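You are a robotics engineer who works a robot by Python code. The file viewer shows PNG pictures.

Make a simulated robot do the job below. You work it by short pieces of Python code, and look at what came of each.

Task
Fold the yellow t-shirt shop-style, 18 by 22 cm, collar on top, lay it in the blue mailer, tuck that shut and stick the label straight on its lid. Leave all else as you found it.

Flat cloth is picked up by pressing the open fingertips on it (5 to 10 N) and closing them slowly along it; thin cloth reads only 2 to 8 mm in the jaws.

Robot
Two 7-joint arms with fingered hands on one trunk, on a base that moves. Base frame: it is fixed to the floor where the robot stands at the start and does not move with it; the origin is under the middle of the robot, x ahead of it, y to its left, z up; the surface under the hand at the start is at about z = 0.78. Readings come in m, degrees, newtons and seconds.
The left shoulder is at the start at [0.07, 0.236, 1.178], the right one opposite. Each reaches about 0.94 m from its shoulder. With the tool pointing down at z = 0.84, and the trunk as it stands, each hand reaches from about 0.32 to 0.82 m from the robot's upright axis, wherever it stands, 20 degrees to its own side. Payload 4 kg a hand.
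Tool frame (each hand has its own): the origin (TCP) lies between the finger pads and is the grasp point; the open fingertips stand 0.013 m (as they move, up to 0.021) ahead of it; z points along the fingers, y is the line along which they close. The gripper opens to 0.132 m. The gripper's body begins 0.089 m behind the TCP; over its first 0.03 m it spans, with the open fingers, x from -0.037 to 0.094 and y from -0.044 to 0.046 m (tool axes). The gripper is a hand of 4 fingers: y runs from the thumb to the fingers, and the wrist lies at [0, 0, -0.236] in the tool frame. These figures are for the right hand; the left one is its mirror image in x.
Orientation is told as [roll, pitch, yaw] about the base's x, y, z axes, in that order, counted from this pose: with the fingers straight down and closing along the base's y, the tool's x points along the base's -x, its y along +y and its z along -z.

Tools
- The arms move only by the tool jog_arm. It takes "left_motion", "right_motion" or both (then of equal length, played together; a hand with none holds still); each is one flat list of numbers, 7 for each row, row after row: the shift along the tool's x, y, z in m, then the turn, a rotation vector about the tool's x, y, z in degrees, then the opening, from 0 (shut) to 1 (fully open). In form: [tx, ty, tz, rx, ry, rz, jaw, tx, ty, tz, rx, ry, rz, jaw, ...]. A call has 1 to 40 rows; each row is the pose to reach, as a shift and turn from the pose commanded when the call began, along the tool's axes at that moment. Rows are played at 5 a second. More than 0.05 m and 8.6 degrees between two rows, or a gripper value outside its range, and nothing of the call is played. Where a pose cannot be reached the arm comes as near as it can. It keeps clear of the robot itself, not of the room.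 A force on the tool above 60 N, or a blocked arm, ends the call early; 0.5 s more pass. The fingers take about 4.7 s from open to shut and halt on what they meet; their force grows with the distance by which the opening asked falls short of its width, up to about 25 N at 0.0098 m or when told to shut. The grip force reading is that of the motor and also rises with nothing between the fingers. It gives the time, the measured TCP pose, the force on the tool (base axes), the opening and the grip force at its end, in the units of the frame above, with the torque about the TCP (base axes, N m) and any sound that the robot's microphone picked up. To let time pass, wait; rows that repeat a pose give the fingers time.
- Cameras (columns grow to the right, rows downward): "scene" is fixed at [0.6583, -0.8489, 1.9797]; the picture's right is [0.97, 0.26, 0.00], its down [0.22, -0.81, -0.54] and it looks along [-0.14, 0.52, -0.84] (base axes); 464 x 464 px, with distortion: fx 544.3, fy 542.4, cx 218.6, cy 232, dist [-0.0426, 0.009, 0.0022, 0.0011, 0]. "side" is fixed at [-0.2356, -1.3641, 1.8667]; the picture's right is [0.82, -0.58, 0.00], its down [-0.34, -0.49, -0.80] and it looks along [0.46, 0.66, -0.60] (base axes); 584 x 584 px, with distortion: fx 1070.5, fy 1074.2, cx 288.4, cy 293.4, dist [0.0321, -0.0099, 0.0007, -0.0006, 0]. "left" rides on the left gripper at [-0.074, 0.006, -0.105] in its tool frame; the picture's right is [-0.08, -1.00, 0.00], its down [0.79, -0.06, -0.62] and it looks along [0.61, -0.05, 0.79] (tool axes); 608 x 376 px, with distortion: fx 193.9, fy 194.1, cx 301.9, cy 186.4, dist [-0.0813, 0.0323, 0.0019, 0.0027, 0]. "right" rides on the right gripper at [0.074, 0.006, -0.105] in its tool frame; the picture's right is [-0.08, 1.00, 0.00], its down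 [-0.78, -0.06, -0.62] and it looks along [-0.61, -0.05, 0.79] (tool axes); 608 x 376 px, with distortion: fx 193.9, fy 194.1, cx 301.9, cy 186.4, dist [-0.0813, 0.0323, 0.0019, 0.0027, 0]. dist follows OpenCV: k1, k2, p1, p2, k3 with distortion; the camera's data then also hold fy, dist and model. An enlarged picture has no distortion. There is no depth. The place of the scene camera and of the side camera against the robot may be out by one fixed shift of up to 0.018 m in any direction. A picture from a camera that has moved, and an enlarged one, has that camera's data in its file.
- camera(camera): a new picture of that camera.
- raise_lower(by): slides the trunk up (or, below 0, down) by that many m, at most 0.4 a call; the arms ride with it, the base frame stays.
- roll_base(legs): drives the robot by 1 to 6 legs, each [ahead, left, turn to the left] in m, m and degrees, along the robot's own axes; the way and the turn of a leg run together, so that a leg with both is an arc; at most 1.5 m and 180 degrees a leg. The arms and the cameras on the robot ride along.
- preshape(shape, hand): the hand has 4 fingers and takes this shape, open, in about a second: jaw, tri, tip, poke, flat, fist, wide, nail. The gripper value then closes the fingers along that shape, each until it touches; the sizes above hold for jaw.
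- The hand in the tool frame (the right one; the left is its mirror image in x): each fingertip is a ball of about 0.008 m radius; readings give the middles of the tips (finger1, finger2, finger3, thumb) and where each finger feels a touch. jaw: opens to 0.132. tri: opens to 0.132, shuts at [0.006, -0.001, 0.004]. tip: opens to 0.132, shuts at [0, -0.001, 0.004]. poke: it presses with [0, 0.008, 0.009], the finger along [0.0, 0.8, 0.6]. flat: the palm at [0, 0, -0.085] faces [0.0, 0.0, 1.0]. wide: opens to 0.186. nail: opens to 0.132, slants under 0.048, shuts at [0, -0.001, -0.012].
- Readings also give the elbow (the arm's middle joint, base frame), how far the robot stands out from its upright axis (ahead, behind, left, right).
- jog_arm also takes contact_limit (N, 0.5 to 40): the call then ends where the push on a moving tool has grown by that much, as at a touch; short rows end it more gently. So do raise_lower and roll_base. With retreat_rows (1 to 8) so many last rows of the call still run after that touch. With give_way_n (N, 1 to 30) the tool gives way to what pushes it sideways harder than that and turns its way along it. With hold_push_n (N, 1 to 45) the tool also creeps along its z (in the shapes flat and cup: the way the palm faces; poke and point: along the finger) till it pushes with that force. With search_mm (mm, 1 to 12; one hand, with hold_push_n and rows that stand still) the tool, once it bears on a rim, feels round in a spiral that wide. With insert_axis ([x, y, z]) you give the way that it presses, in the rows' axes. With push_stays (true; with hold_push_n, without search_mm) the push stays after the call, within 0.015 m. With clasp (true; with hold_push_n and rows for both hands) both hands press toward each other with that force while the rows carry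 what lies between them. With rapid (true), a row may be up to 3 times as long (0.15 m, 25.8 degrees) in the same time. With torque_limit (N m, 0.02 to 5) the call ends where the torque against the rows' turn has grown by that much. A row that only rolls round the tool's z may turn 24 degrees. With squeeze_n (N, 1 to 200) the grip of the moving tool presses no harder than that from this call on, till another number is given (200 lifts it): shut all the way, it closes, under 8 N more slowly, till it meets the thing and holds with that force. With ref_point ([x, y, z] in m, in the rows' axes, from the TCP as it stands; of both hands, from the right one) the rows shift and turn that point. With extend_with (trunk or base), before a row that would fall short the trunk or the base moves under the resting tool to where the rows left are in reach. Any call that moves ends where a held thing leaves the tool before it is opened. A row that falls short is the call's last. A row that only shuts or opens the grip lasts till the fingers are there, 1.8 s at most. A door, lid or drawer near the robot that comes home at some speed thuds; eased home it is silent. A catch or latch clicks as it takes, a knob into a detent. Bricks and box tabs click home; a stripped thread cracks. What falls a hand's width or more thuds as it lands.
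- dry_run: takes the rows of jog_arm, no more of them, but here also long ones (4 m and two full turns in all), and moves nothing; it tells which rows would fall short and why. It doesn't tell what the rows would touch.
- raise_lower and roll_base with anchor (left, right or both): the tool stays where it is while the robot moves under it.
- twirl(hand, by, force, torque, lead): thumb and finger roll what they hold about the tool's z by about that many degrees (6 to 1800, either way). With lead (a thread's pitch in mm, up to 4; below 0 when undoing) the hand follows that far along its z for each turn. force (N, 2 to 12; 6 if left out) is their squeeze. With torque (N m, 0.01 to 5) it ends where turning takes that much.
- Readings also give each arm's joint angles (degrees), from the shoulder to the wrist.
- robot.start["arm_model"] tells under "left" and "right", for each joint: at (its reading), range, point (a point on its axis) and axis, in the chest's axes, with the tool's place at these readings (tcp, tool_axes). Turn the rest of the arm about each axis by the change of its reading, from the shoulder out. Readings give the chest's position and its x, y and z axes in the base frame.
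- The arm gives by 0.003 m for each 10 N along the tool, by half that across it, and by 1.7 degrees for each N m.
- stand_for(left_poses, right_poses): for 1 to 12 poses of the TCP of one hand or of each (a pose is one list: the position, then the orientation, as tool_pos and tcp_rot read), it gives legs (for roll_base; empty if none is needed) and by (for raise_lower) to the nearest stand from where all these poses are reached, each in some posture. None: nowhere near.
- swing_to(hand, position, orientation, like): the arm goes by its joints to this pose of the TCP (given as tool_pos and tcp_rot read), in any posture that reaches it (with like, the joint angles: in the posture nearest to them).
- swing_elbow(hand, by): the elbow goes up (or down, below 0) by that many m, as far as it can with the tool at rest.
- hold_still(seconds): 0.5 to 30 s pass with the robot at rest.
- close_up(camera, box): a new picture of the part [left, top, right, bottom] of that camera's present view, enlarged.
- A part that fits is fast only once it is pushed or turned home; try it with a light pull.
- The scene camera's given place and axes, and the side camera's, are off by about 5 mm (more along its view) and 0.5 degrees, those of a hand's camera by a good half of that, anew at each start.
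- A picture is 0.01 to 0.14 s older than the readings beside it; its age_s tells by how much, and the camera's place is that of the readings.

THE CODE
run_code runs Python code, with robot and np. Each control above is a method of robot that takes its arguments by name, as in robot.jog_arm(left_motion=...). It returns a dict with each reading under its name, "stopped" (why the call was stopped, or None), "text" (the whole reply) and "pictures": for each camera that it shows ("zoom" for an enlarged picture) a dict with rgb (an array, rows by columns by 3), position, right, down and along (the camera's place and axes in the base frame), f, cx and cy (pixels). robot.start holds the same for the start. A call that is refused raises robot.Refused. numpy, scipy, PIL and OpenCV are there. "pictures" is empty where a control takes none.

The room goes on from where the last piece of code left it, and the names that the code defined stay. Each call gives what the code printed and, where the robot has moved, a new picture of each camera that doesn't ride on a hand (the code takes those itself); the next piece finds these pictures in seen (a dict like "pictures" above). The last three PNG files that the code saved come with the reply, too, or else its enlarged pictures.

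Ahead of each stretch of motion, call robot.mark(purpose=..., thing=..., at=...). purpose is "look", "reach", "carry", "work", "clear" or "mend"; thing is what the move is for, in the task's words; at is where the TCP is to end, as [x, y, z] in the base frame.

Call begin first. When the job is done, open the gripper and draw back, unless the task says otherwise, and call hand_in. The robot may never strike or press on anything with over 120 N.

Request:
begin()

```text
The code runs in /workdir/runs/start0.
clock: 0.0
left_tool_pos: [0.4128, 0.2543, 0.9426]
left_tcp_rot: [-0.4, 0.2, -0.3]
left_contact_force: [0.0, 0.0, 0.0]
left_wrist_torque: [0.0, 0.0, 0.0]
left_gripper_width: 0.132
left_gripper_force: 0.1
left_shape: jaw
left_fingertips: [[-0.0225, 0.0736, 0.0053], [-0.0001, 0.0739, 0.0044], [0.0231, 0.0744, 0.0046], [0.0004, -0.0757, 0.0043]]
left_joint angles: [133.0, 50.9, -127.0, 130.6, -71.7, 18.5, -106.2]
left_elbow: [0.2569, 0.4889, 1.3269]
right_tool_pos: [0.4505, -0.1847, 0.9934]
right_tcp_rot: [0.3, -0.3, -0.1]
right_contact_force: [0.0, 0.0, 0.0]
right_wrist_torque: [0.0, 0.0, 0.0]
right_gripper_width: 0.132
right_gripper_force: 0.1
right_shape: jaw
right_fingertips: [[0.0242, 0.0741, 0.0049], [0.0002, 0.0737, 0.0058], [-0.022, 0.0742, 0.0046], [-0.0003, -0.0752, 0.0044]]
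right_joint angles: [134.5, 37.5, -121.6, 121.8, -69.6, 27.4, 79.8]
right_elbow: [0.2901, -0.426, 1.371]
trunk travel left (down, up): [-0.657, 0.283]
robot x, y, heading: [-0.0014, 0.0012, -0.2]
stands out: [0.51, 0.29, 0.57, 0.5]
chest position: [0.0036, 0.0003, 1.1777]
chest axes: [[1.0, 0.0, -0.0031], [0.0, 1.0, -0.0003], [0.0031, 0.0003, 1.0]]
at 0 s; pictures: scene, side
```

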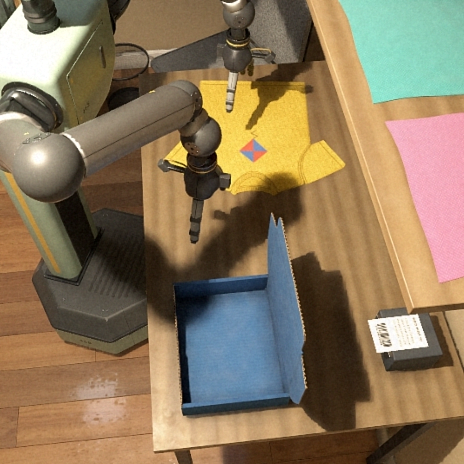

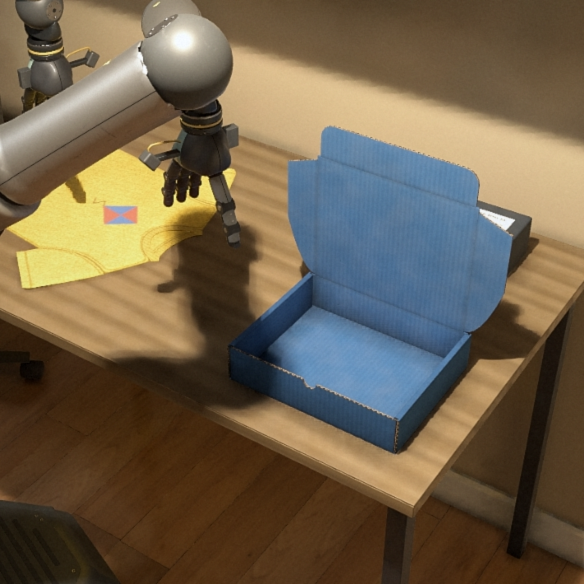

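```python
from PIL import Image
import cv2, json
print(robot.start.keys())
print(robot.start['arm_model'])
def save(p,name,scale=1):
    im=Image.fromarray(p['rgb'].astype(np.uint8))
    if scale!=1: im=im.resize((int(im.width*scale),int(im.height*scale)),Image.LANCZOS)
    im.save(name)
for k,v in robot.start['pictures'].items():
    print(k,{a:b for a,b in v.items() if a!='rgb'})
L=robot.camera(camera='left'); R=robot.camera(camera='right')
print(L['text'])
pl=L['pictures']['left']; pr=R['pictures']['right']
save(pl,'l0.png',2); save(pr,'r0.png',2)
z=robot.close_up(camera='scene',box=[140,50,360,270]); zs=z['pictures']['zoom']
print({a:b for a,b in zs.items() if a!='rgb'}, zs['rgb'].shape)
save(zs,'z0.png',2)
```

```text
dict_keys(['stopped', 'text', 'clock', 'left_tool_pos', 'left_tcp_rot', 'left_contact_force', 'left_wrist_torque', 'left_gripper_width', 'left_gripper_force', 'left_shape', 'left_fingertips', 'left_joint angles', 'left_elbow', 'right_tool_pos', 'right_tcp_rot', 'right_contact_force', 'right_wrist_torque', 'right_gripper_width', 'right_gripper_force', 'right_shape', 'right_fingertips', 'right_joint angles', 'right_elbow', 'trunk travel left (down, up)', 'robot x, y, heading', 'stands out', 'chest position', 'chest axes', 'pictures', 'arm_model'])
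{'left': {'at': [133.02, 50.93, -126.95, 130.55, -71.74, 18.5, -106.22], 'range': [[-66.0, 170.0], [-23.0, 147.0], [-147.0, 147.0], [2.0, 144.0], [-84.0, 84.0], [-115.0, 115.0], [-172.0, 172.0]], 'point': [[0.0664, 0.1619, 0.0005], [0.0664, 0.2351, 0.0006], [0.1143, 0.316, 0.0455], [0.2531, 0.4889, 0.1501], [0.3819, 0.2486, 0.0785], [0.4061, 0.255, 0.0041], [0.4063, 0.2547, -0.0509]], 'axis': [[0.0, -1.0, -0.0003], [-0.6844, -0.0002, 0.7291], [-0.4595, -0.7762, -0.4317], [0.2067, 0.3792, -0.9019], [-0.9107, -0.2623, -0.319], [-0.2748, 0.9615, -0.0061], [-0.0034, 0.0054, 1.0]], 'slides': [False, False, False, False, False, False, False], 'tcp': [0.4069, 0.2537, -0.2322], 'tool_axes': [[-1.0, 0.0047, -0.0034], [0.0047, 1.0, -0.0054], [0.0034, -0.0054, -1.0]]}, 'right': {'at': [134.47, 37.52, -121.64, 121.76, -69.56, 27.41, 79.78], 'range': [[-66.0, 170.0], [-23.0, 147.0], [-147.0, 147.0], [2.0, 144.0], [-84.0, 84.0], [-115.0, 115.0], [-172.0, 172.0]], 'point': [[0.0664, -0.1627, 0.0004], [0.0664, -0.2359, 0.0004], [0.1252, -0.2994, 0.0585], [0.2855, -0.4263, 0.1937], [0.4053, -0.1807, 0.1242], [0.4416, -0.1868, 0.0549], [0.4422, -0.1864, -0.0001]], 'axis': [[0.0, -1.0, -0.0003], [0.7027, 0.0002, -0.7115], [0.5643, -0.6092, 0.5571], [-0.371, 0.4158, 0.8304], [0.868, -0.1625, 0.4692], [0.1797, 0.9837, 0.0083], [0.0112, 0.0064, -0.9999]], 'slides': [False, False, False, False, False, False, False], 'tcp': [0.4442, -0.1853, -0.1815], 'tool_axes': [[-0.9999, 0.0024, -0.0112], [0.0023, 1.0, 0.0065], [0.0112, 0.0064, -0.9999]]}}
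scene {'position': array([ 0.6583, -0.8489,  1.9797]), 'right': array([0.9652, 0.2615, 0.    ]), 'down': array([ 0.2194, -0.81  , -0.5438]), 'along': array([-0.1422,  0.5249, -0.8392]), 'f': 544.3, 'cx': 218.6, 'cy': 232.0, 'fy': 542.4, 'dist': array([-0.0426,  0.009 ,  0.0022,  0.0011,  0.    ]), 'model': 'radial', 'age_s': 0.031}
right {'position': array([ 0.3765, -0.1789,  1.0986]), 'right': array([0.0802, 0.9968, 0.0063]), 'down': array([ 0.7812, -0.0668,  0.6207]), 'along': array([ 0.6191, -0.0449, -0.7841]), 'f': 193.9, 'cx': 301.9, 'cy': 186.4, 'fy': 194.1, 'dist': array([-0.0813,  0.0323,  0.0019,  0.0027,  0.    ]), 'model': 'radial', 'age_s': 0.025}
left {'position': array([0.4879, 0.2607, 1.0471]), 'right': array([ 0.0723, -0.9973,  0.0057]), 'down': array([-0.7837, -0.0532,  0.6189]), 'along': array([-0.6169, -0.0493, -0.7854]), 'f': 193.9, 'cx': 301.9, 'cy': 186.4, 'fy': 194.1, 'dist': array([-0.0813,  0.0323,  0.0019,  0.0027,  0.    ]), 'model': 'radial', 'age_s': 0.021}
side {'position': array([-0.2356, -1.3641,  1.8667]), 'right': array([ 0.8172, -0.5764,  0.    ]), 'down': array([-0.3437, -0.4873, -0.8027]), 'along': array([ 0.4627,  0.656 , -0.5963]), 'f': 1070.5, 'cx': 288.4, 'cy': 293.4, 'fy': 1074.2, 'dist': array([ 0.0321, -0.0099,  0.0007, -0.0006,  0.    ]), 'model': 'radial', 'age_s': 0.048}
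taken
{'position': array([ 0.6583, -0.8489,  1.9797]), 'right': array([0.9652, 0.2615, 0.    ]), 'down': array([ 0.2194, -0.81  , -0.5438]), 'along': array([-0.1422,  0.5249, -0.8392]), 'f': 1134.5, 'cx': 166.0, 'cy': 384.3, 'age_s': 0.031} (464, 464, 3)
at 0 s; pictures: l0.png, r0.png, z0.png
```

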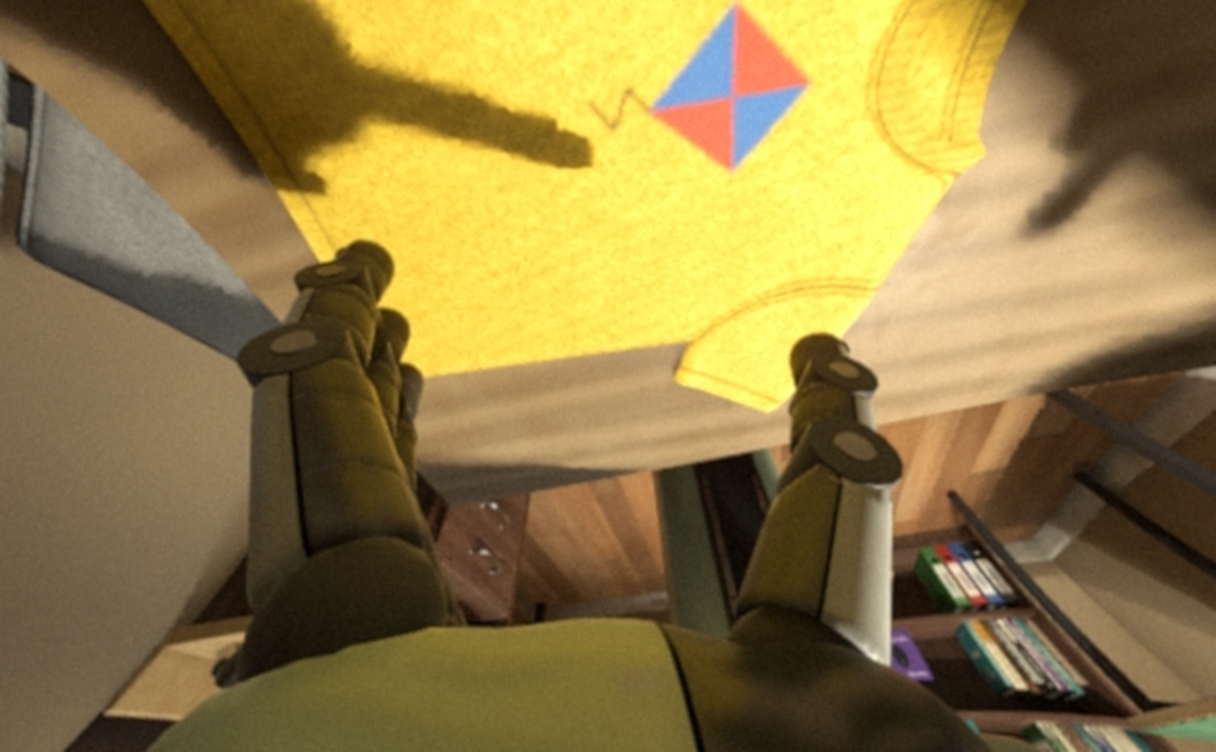

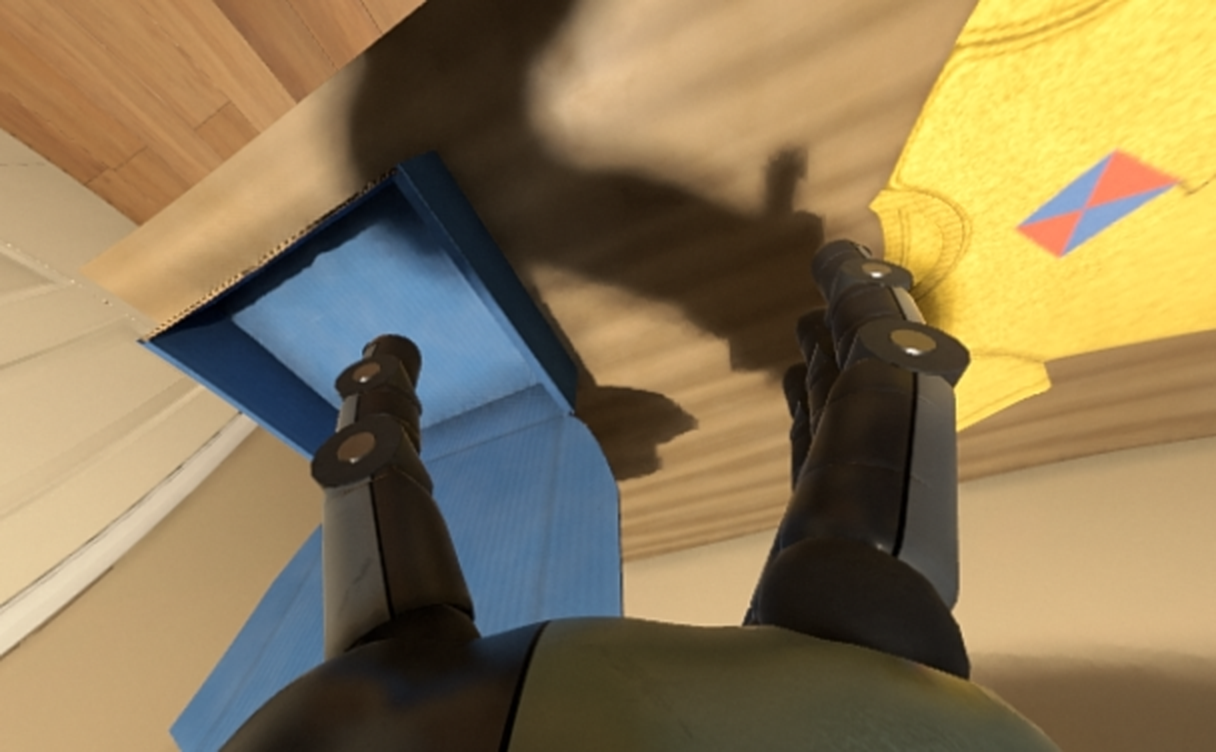

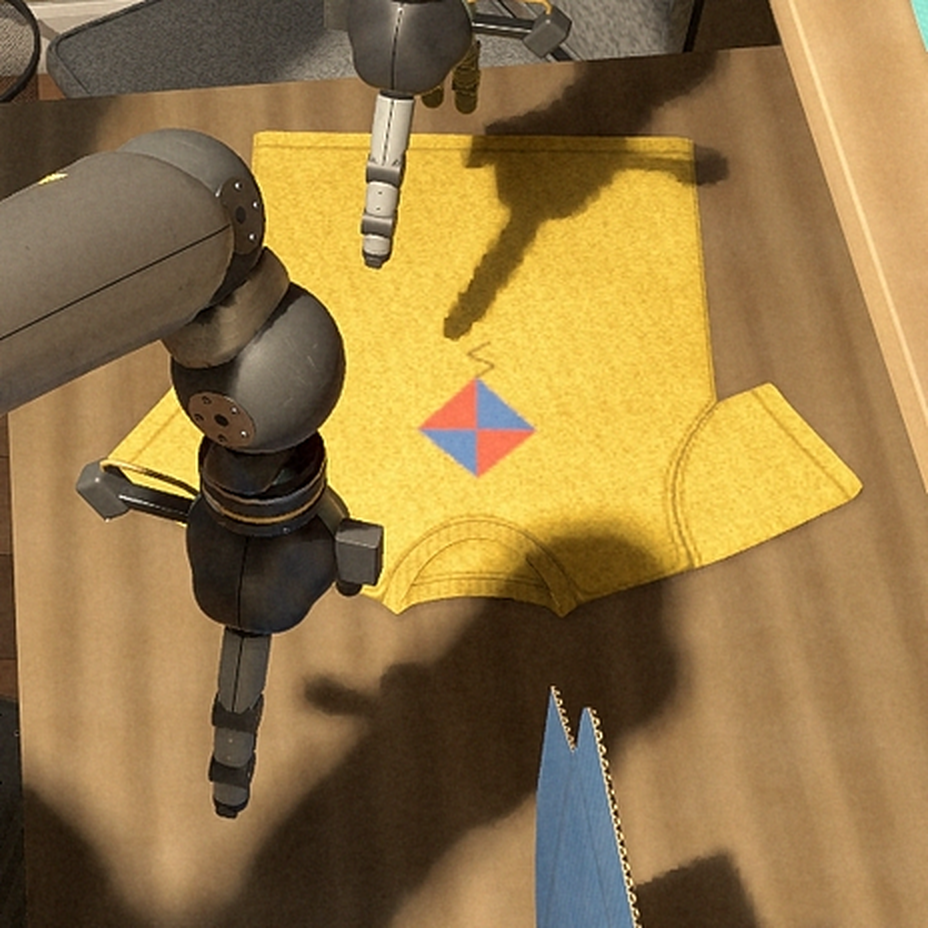

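```python
def cu(cam,box,name,scale=2):
    p=robot.close_up(camera=cam,box=box)['pictures']['zoom']; save(p,name,scale); return p
zb=cu('scene',[150,200,380,430],'a.png')
zl=cu('scene',[355,290,455,390],'b.png')
zb2=cu('side',[210,110,560,460],'c.png',1.7)
```

```text
at 0 s; pictures: a.png, b.png, c.png
```

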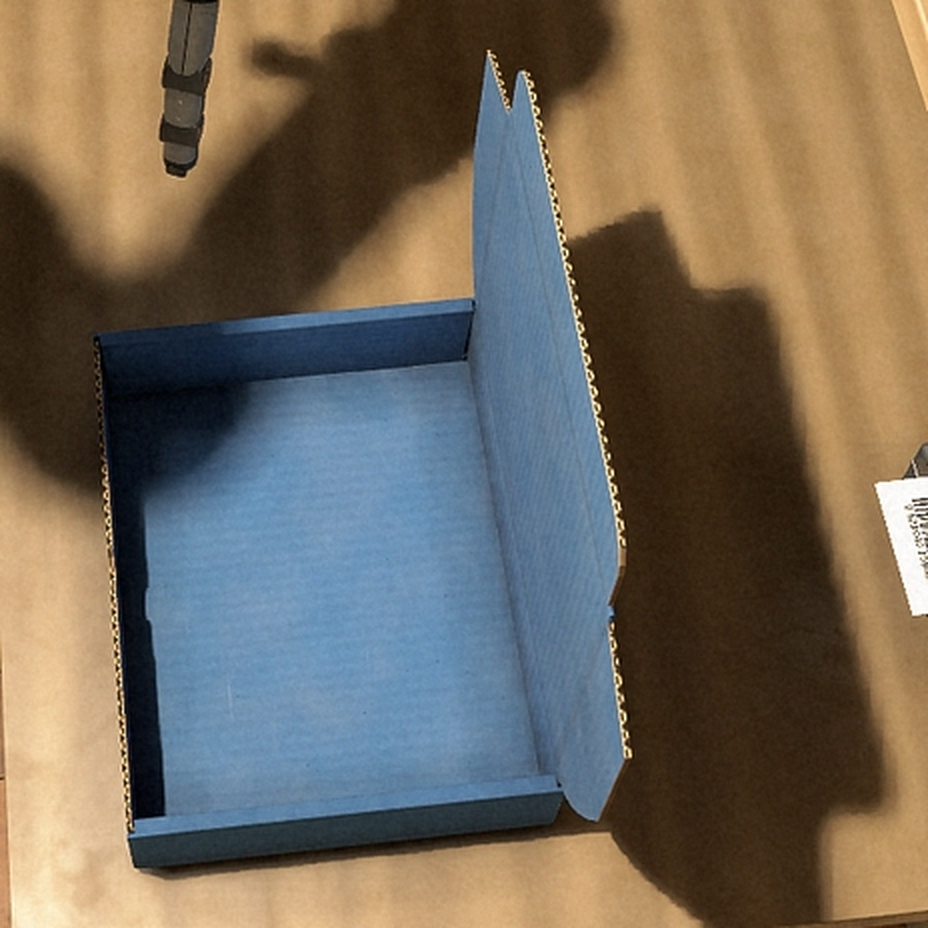

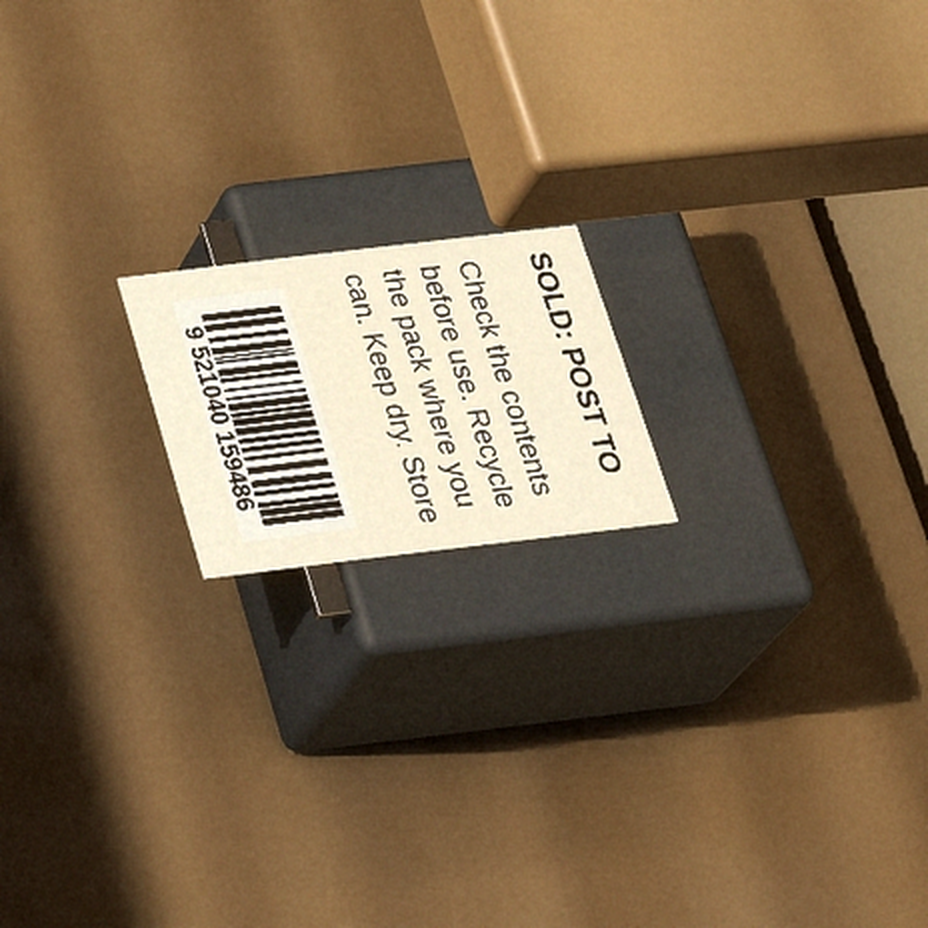

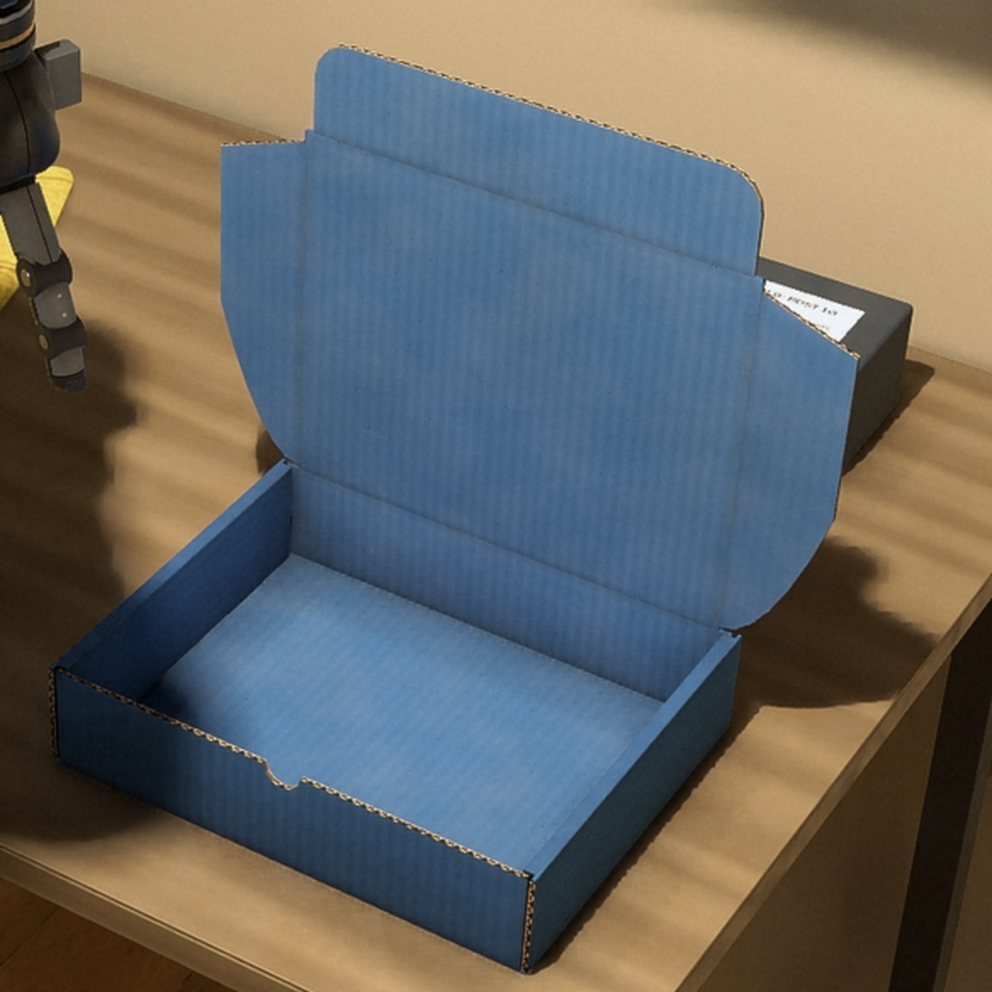

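```python
from scipy.spatial.transform import Rotation as Rot
def ray(p,u,v):
    fx=p['f']; fy=p.get('fy',p['f'])
    if 'dist' in p and p['dist'] is not None:
        K=np.array([[fx,0,p['cx']],[0,fy,p['cy']],[0,0,1.]])
        x,y=cv2.undistortPointsIter(np.array([[[u,v]]],float),K,np.array(p['dist'],float),None,None,(3,100,1e-9))[0,0]
    else: x,y=(u-p['cx'])/fx,(v-p['cy'])/fy
    d=np.array(p['along'])+x*np.array(p['right'])+y*np.array(p['down'])
    return np.array(p['position']),d/np.linalg.norm(d)
def hit(p,u,v,z=0.78,s=1):
    o,d=ray(p,(u+.5)/s-.5,(v+.5)/s-.5); return o+d*(z-o[2])/d[2]
def tri(*obs):
    A=np.zeros((3,3));b=np.zeros(3);rs=[]
    for p,u,v,s in obs:
        o,d=ray(p,(u+.5)/s-.5,(v+.5)/s-.5);M=np.eye(3)-np.outer(d,d);A+=M;b+=M@o;rs.append((o,M))
    X=np.linalg.solve(A,b); return X,[round(float(np.linalg.norm(M@(X-o))),4) for o,M in rs]
def proj(p,X,s=1):
    X=np.atleast_2d(X)-p['position']; c=np.stack([X@p['right'],X@p['down'],X@p['along']],1)
    x=c[:,0]/c[:,2];y=c[:,1]/c[:,2]
    if 'dist' in p:
        k1,k2,p1,p2,k3=p['dist'];r2=x*x+y*y;q=1+k1*r2+k2*r2**2+k3*r2**3
        x,y=x*q+2*p1*x*y+p2*(r2+2*x*x),y*q+p1*(r2+2*y*y)+2*p2*x*y
    uv=np.stack([p['f']*x+p['cx'],p.get('fy',p['f'])*y+p['cy']],1)
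    return (uv+.5)*s-.5
def ortho(p,x0,x1,y0,y1,z=0.78,ppm=1500,name=None,grid=0.05):
    # image: up = +x, left = +y
    W=int((y1-y0)*ppm);H=int((x1-x0)*ppm)
    yy,xx=np.meshgrid(y1-(np.arange(W)+.5)/ppm,x1-(np.arange(H)+.5)/ppm)
    P=np.stack([xx.ravel(),yy.ravel(),np.full(xx.size,z)],1)
    uv=proj(p,P).astype(np.float32)
    dep=(P-p['position'])@p['along']; uv[dep<0.02]=-100
    im=cv2.remap(np.ascontiguousarray(p['rgb'].astype(np.uint8)),uv[:,0].reshape(H,W),uv[:,1].reshape(H,W),cv2.INTER_CUBIC)
    if name:
        g=im.copy()
        if grid:
            for x in np.arange(np.ceil(x0/grid)*grid,x1,grid):
                r=int((x1-x)*ppm);g[r:r+1,::3]=(0,255,255);cv2.putText(g,'%.2f'%x,(0,r-2),0,.4,(255,255,255),1)
            for y in np.arange(np.ceil(y0/grid)*grid,y1,grid):
                c=int((y1-y)*ppm);g[::3,c:c+1]=(0,255,255);cv2.putText(g,'%.2f'%y,(c+2,12),0,.4,(255,255,255),1)
        Image.fromarray(g).save(name)
    return im
np.set_printoptions(precision=4,suppress=True)
S0=robot.start['pictures']
zsd=cu('side',[0,100,260,360],'d.png')
for n,uv in dict(hemL=(254,133),hemR=(693,138),armpitR=(716,398),slv1=(769,382),slv2=(862,487),shR=(694,568),neckR=(565,615),neckL=(396,614),kite=(477,429),slvL=(100,463)).items():
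    print(n,hit(zs,*uv,0.782,2))
print('kite tri',tri((zs,477,429,2),(pl,734,96,2),(pr,1083,211,2)))
print('kite tri',tri((pl,734,96,2),(pr,1083,211,2)))
print('kite hits',hit(pl,734,96,.782,2),hit(pr,1083,211,.782,2))
for n,a,b in [('FLtop',(97,337),(54,667)),('FRtop',(130,833),(530,877)),('FRbot',(135,868),(528,972)),('BRtop',(563,785),(740,636)),('BLtop',(473,300),(285,460)),('BLin',(467,359),(291,553)),('Lflap',(489,50),(221,145)),('Rflap',(630,757),(859,357)),('lidL',(509,110),(307,130)),('lidR',(611,612),(764,279))]:
    print(n,tri((zb,*a,2),(zb2,*b,1.7)))
ortho(zs,0.15,0.85,-0.05,0.55,0.782,1500,'o.png')
```

```text
hemL [0.2448 0.4468 0.782 ]
hemR [0.5715 0.5295 0.782 ]
armpitR [0.6344 0.2711 0.782 ]
slv1 [0.668  0.2958 0.782 ]
slv2 [0.7449 0.2169 0.782 ]
shR [0.6464 0.1177 0.782 ]
neckR [0.5714 0.0568 0.782 ]
neckL [0.4639 0.0286 0.782 ]
kite [0.4787 0.1991 0.782 ]
slvL [0.2349 0.101  0.782 ]
kite tri (array([0.4847, 0.1875, 0.7943]), [0.0041, 0.002, 0.0026])
kite tri (array([0.487 , 0.1879, 0.7926]), [0.0005, 0.0005])
kite hits [0.4864 0.185  0.782 ] [0.4913 0.2006 0.782 ]
FLtop (array([ 0.4028, -0.3094,  0.8561]), [0.0025, 0.0025])
FRtop (array([ 0.5052, -0.5747,  0.8551]), [0.0027, 0.0027])
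FRbot (array([ 0.5055, -0.5775,  0.7937]), [0.0019, 0.0019])
BRtop (array([ 0.7144, -0.4948,  0.8555]), [0.001, 0.001])
BLtop (array([ 0.6087, -0.2312,  0.8594]), [0.0017, 0.0017])
BLin (array([ 0.6109, -0.236 ,  0.7946]), [0.002, 0.002])
Lflap (array([ 0.5934, -0.1892,  1.05  ]), [0.0015, 0.0015])
Rflap (array([ 0.7297, -0.5353,  1.0484]), [0.0019, 0.0019])
lidL (array([ 0.6125, -0.2411,  1.0767]), [0.0017, 0.0017])
lidR (array([ 0.7091, -0.485 ,  1.0752]), [0.0008, 0.0008])
at 0 s; pictures: d.png, o.png
```

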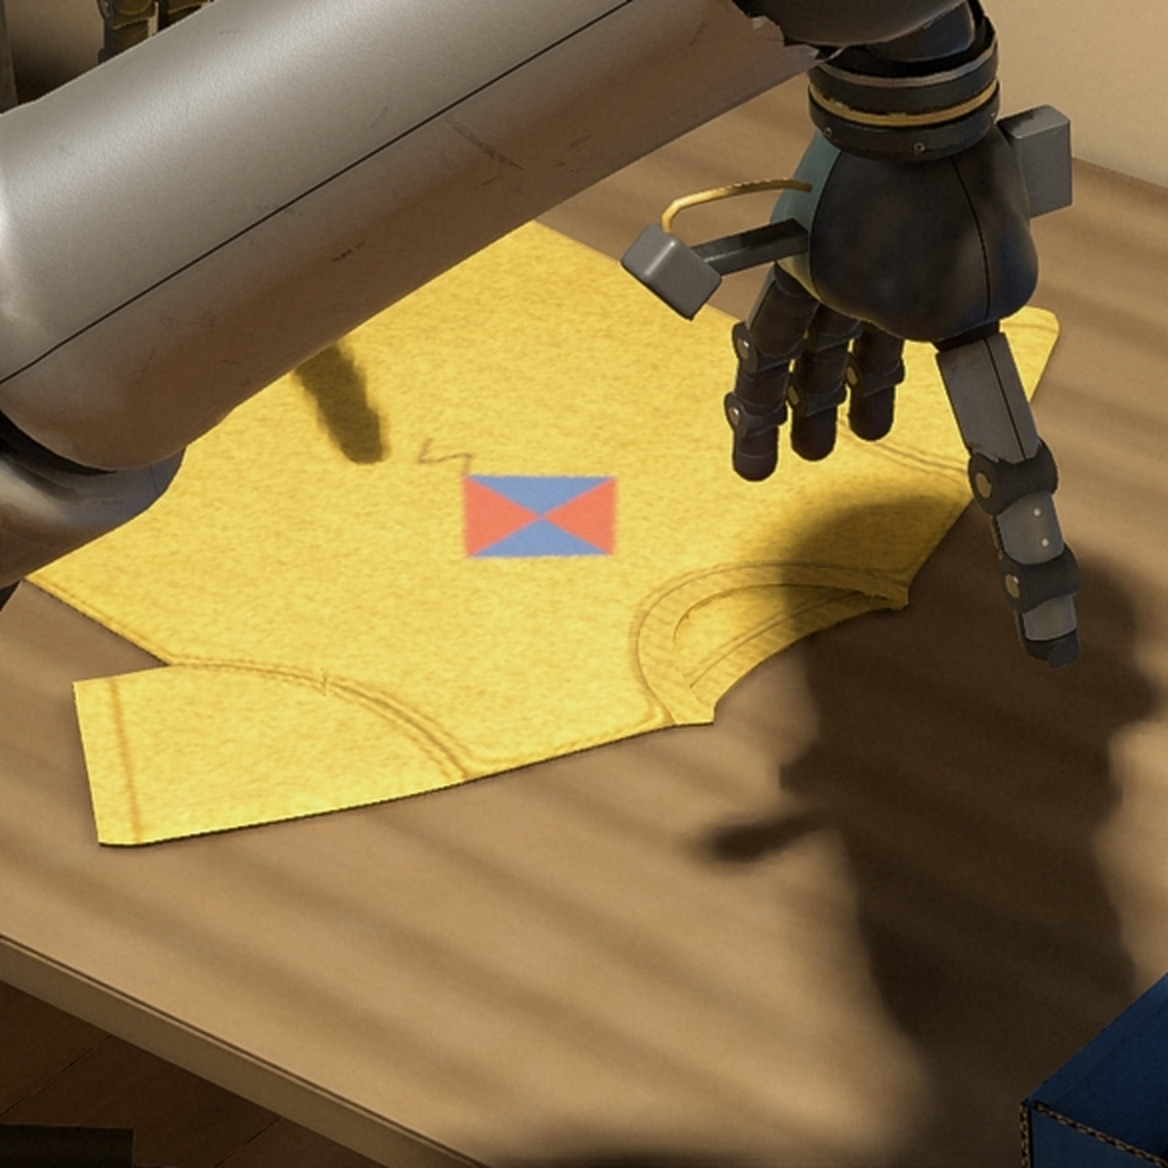

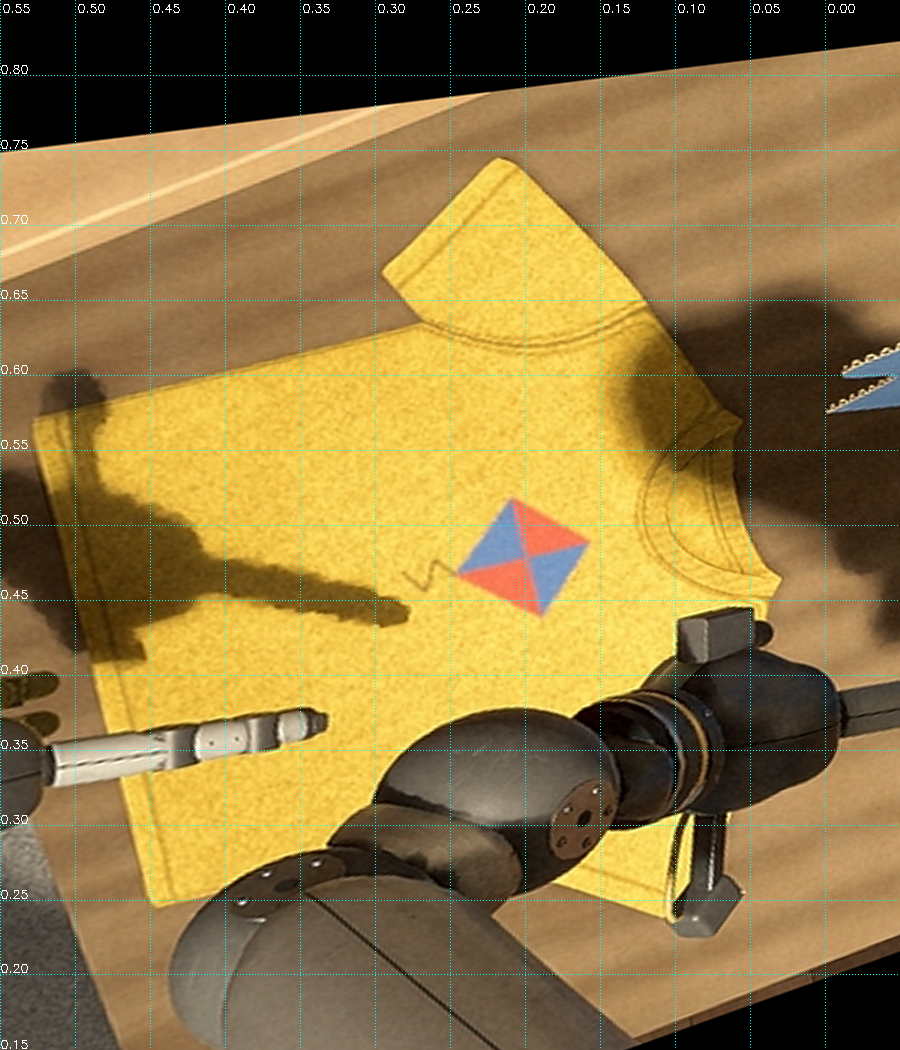

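```python
sc=S0['scene']; sd=S0['side']
save(sc,'a.png',2); save(sd,'b.png',2)
for n,uv in dict(nearR=(153,451),nearMid=(146,250),leftEdge=(145,73),leftEdge2=(325,61),rightEdge=(464,416),back=(455,345)).items():
    print(n,hit(sc,*uv,0.79))
for n,uv in dict(nearR=(413,505),near2=(0,308),back=(584,257),back2=(240,141),r=(584,278)).items():
    print('side',n,hit(sd,*uv,0.79))
for h in [1.0,1.1,1.2,1.25,1.3,1.35,1.4,1.5]:
    a=hit(zl,540,165,h,2); b=hit(sc,316,0,h)
    # thickness
    o,d=ray(zl,250,114); t=np.dot(a[:2]-o[:2],d[:2])/np.dot(d[:2],d[:2])
    print(h,a,b,'th',h-(o+t*d)[2],proj(sd,[a,b]).round(),proj(pr,[a,b]).round())
ortho(sc,-0.2,1.2,-0.8,0.8,0.79,600,'o.png',0.1)
```

```text
nearR [ 0.467  -0.6642  0.79  ]
nearMid [ 0.2922 -0.2062  0.79  ]
leftEdge [0.0652 0.4279 0.79  ]
leftEdge2 [0.6189 0.6394 0.79  ]
rightEdge [ 1.0902 -0.4232  0.79  ]
back [ 1.0651 -0.2626  0.79  ]
side nearR [ 0.4642 -0.6599  0.79  ]
side near2 [0.1874 0.0622 0.79  ]
side back [ 1.0879 -0.3923  0.79  ]
side back2 [0.8234 0.3122 0.79  ]
side r [ 1.0401 -0.4359  0.79  ]
1.0 [ 0.9106 -0.3077  1.    ] [0.5564 0.6479 1.    ] th 0.03160285174199862 [[490. 162.]
 [ 38.  21.]] [[  264.   350.]
 [31194.  1086.]]
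1.1 [ 0.8848 -0.3629  1.1   ] [0.5668 0.4951 1.1   ] th 0.02837708347191592 [[511. 124.]
 [ 70.  -5.]] [[   220.    425.]
 [202091.  30917.]]
1.2 [ 0.8591 -0.4182  1.2   ] [0.5772 0.3424 1.2   ] th 0.025151315201833446 [[534.  80.]
 [107. -34.]] [[      81.      700.]
 [78668935. 27147075.]]
1.25 [ 0.8462 -0.4458  1.25  ] [0.5824 0.266  1.25  ] th 0.02353843106679232 [[547.  56.]
 [128. -51.]] [[-3.0500e+02  1.4770e+03]
 [-1.1163e+09 -5.4570e+08]]
1.3 [ 0.8333 -0.4734  1.3   ] [0.5876 0.1896 1.3   ] th 0.021925546931750972 [[561.  30.]
 [151. -69.]] [[  -2764.    6231.]
 [-704681. -485467.]]
1.35 [ 0.8204 -0.501   1.35  ] [0.5928 0.1132 1.35  ] th 0.020312662796709624 [[576.   2.]
 [175. -90.]] [[-32019.  59999.]
 [-25246. -25014.]]
1.4 [ 0.8076 -0.5287  1.4   ] [0.598  0.0368 1.4   ] th 0.018699778661668276 [[ 593.  -29.]
 [ 203. -112.]] [[-1436829.  2522138.]
 [   -2523.    -3986.]]
1.5 [ 0.7818 -0.5839  1.5   ] [ 0.6084 -0.116   1.5   ] th 0.015474010391586024 [[ 630.  -98.]
 [ 266. -163.]] [[ 2746538. -4420161.]
 [     143.     -636.]]
at 0 s; pictures: a.png, b.png, o.png
```

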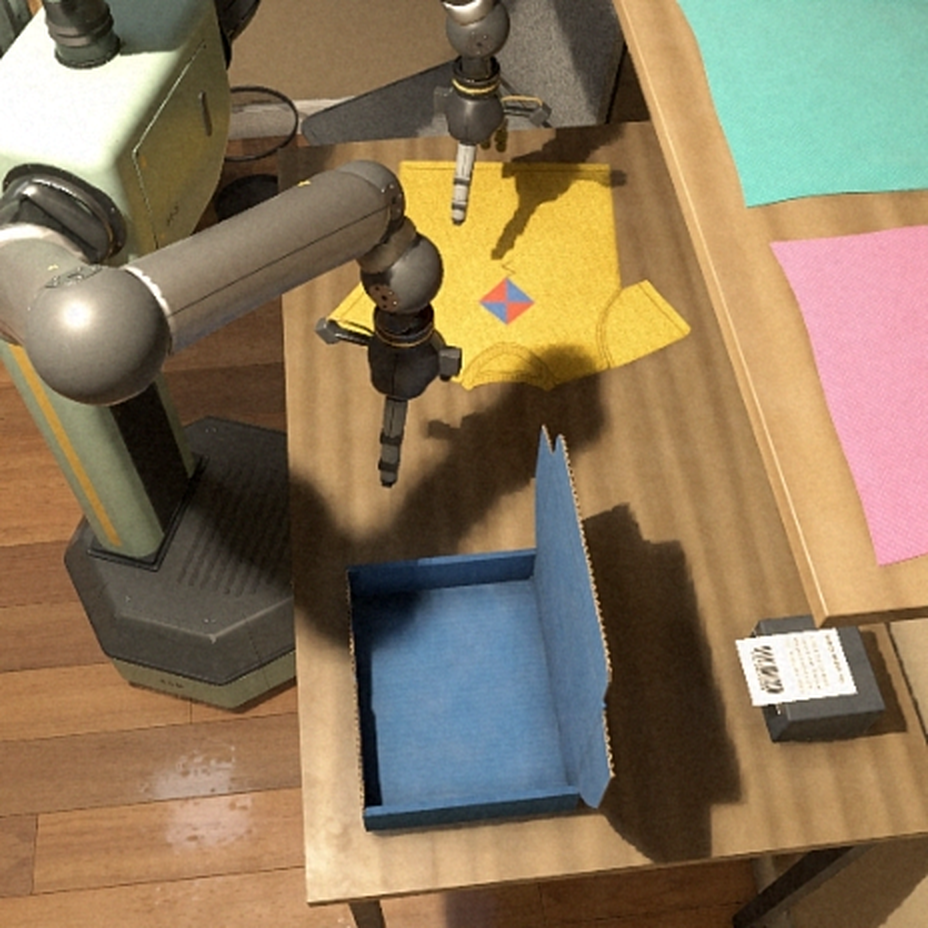

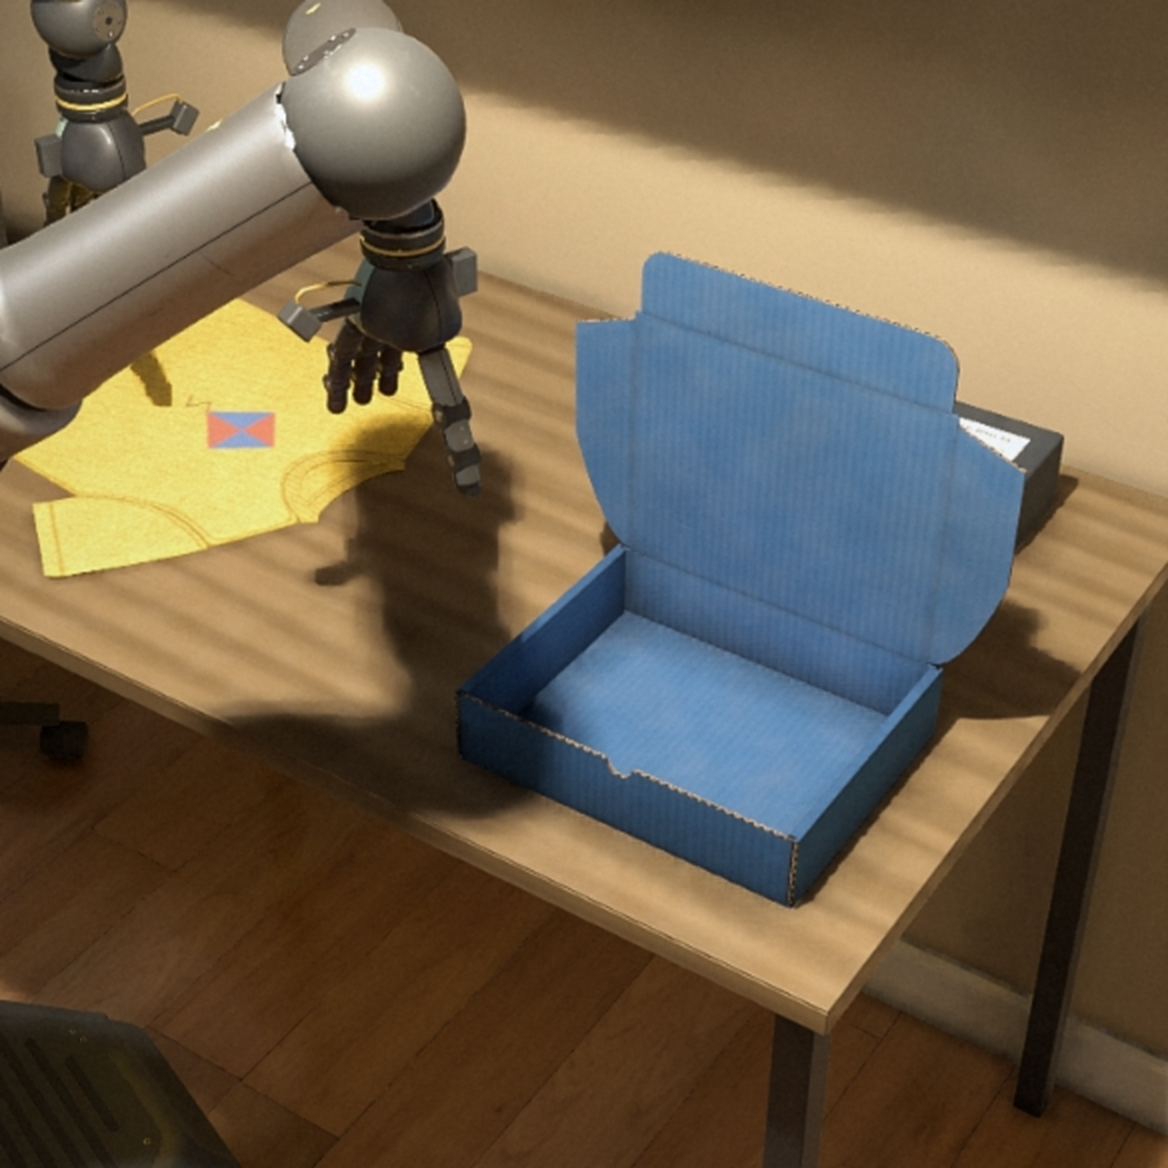

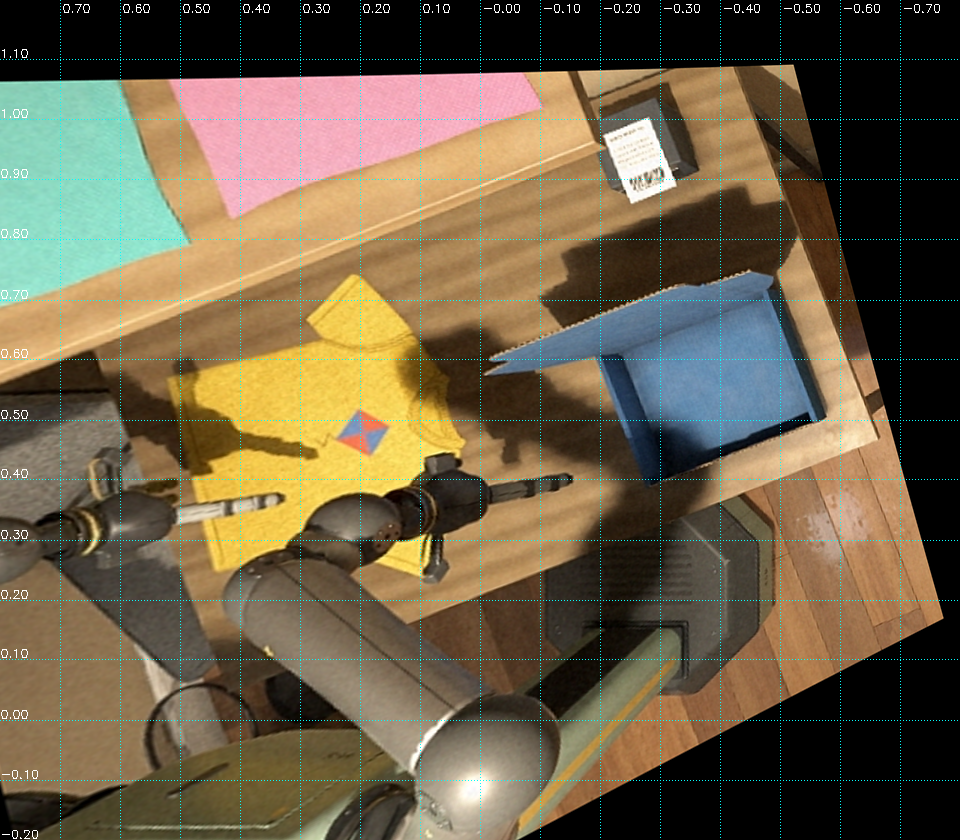

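```python
import time,shutil,importlib.util,os
print(shutil.which('gcc'), importlib.util.find_spec('numba'), os.cpu_count())
R0=np.diag([-1.,1,-1])
def Rm(rpy): return Rot.from_euler('xyz',rpy,degrees=True).as_matrix()@R0
def rpy(R): return Rot.from_matrix(R@R0.T).as_euler('xyz',degrees=True)
def tips(r,h): return np.array(r[h+'_tool_pos'])+np.array(r[h+'_fingertips'])@Rm(r[h+'_tcp_rot']).T
st=robot.start
def overlay(p,pts,name,s=2,rad=None):
    im=np.array(Image.fromarray(p['rgb'].astype(np.uint8)).resize((int(p['rgb'].shape[1]*s),int(p['rgb'].shape[0]*s)),Image.LANCZOS))
    for X in np.atleast_2d(pts):
        uv=proj(p,X,s)[0]; d=(X-p['position'])@p['along']
        if d>0 and np.all(np.abs(uv)<1e4):
            cv2.circle(im,tuple(int(round(a)) for a in uv),int(round(rad*p['f']*s/d)) if rad else 3,(255,0,0),1)
    Image.fromarray(im).save(name)
T=np.vstack([tips(st,'left'),tips(st,'right')]); print(T)
za=robot.close_up(camera='scene',box=[160,170,240,250])['pictures']['zoom']; overlay(za,T,'a.png',2,0.008)
zc=robot.close_up(camera='scene',box=[200,45,280,125])['pictures']['zoom']; overlay(zc,T,'b.png',2,0.008)
zd=robot.close_up(camera='side',box=[150,160,250,260])['pictures']['zoom']; overlay(zd,T,'c.png',1.6,0.008)
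```

```text
None None 2
[[ 0.4357  0.3277  0.9367]
 [ 0.4133  0.3282  0.9377]
 [ 0.3901  0.3288  0.9376]
 [ 0.412   0.1786  0.9388]
 [ 0.4265 -0.1105  0.9888]
 [ 0.4505 -0.111   0.988 ]
 [ 0.4727 -0.1105  0.9893]
 [ 0.4507 -0.2599  0.9886]]
at 0 s; pictures: a.png, b.png, c.png
```

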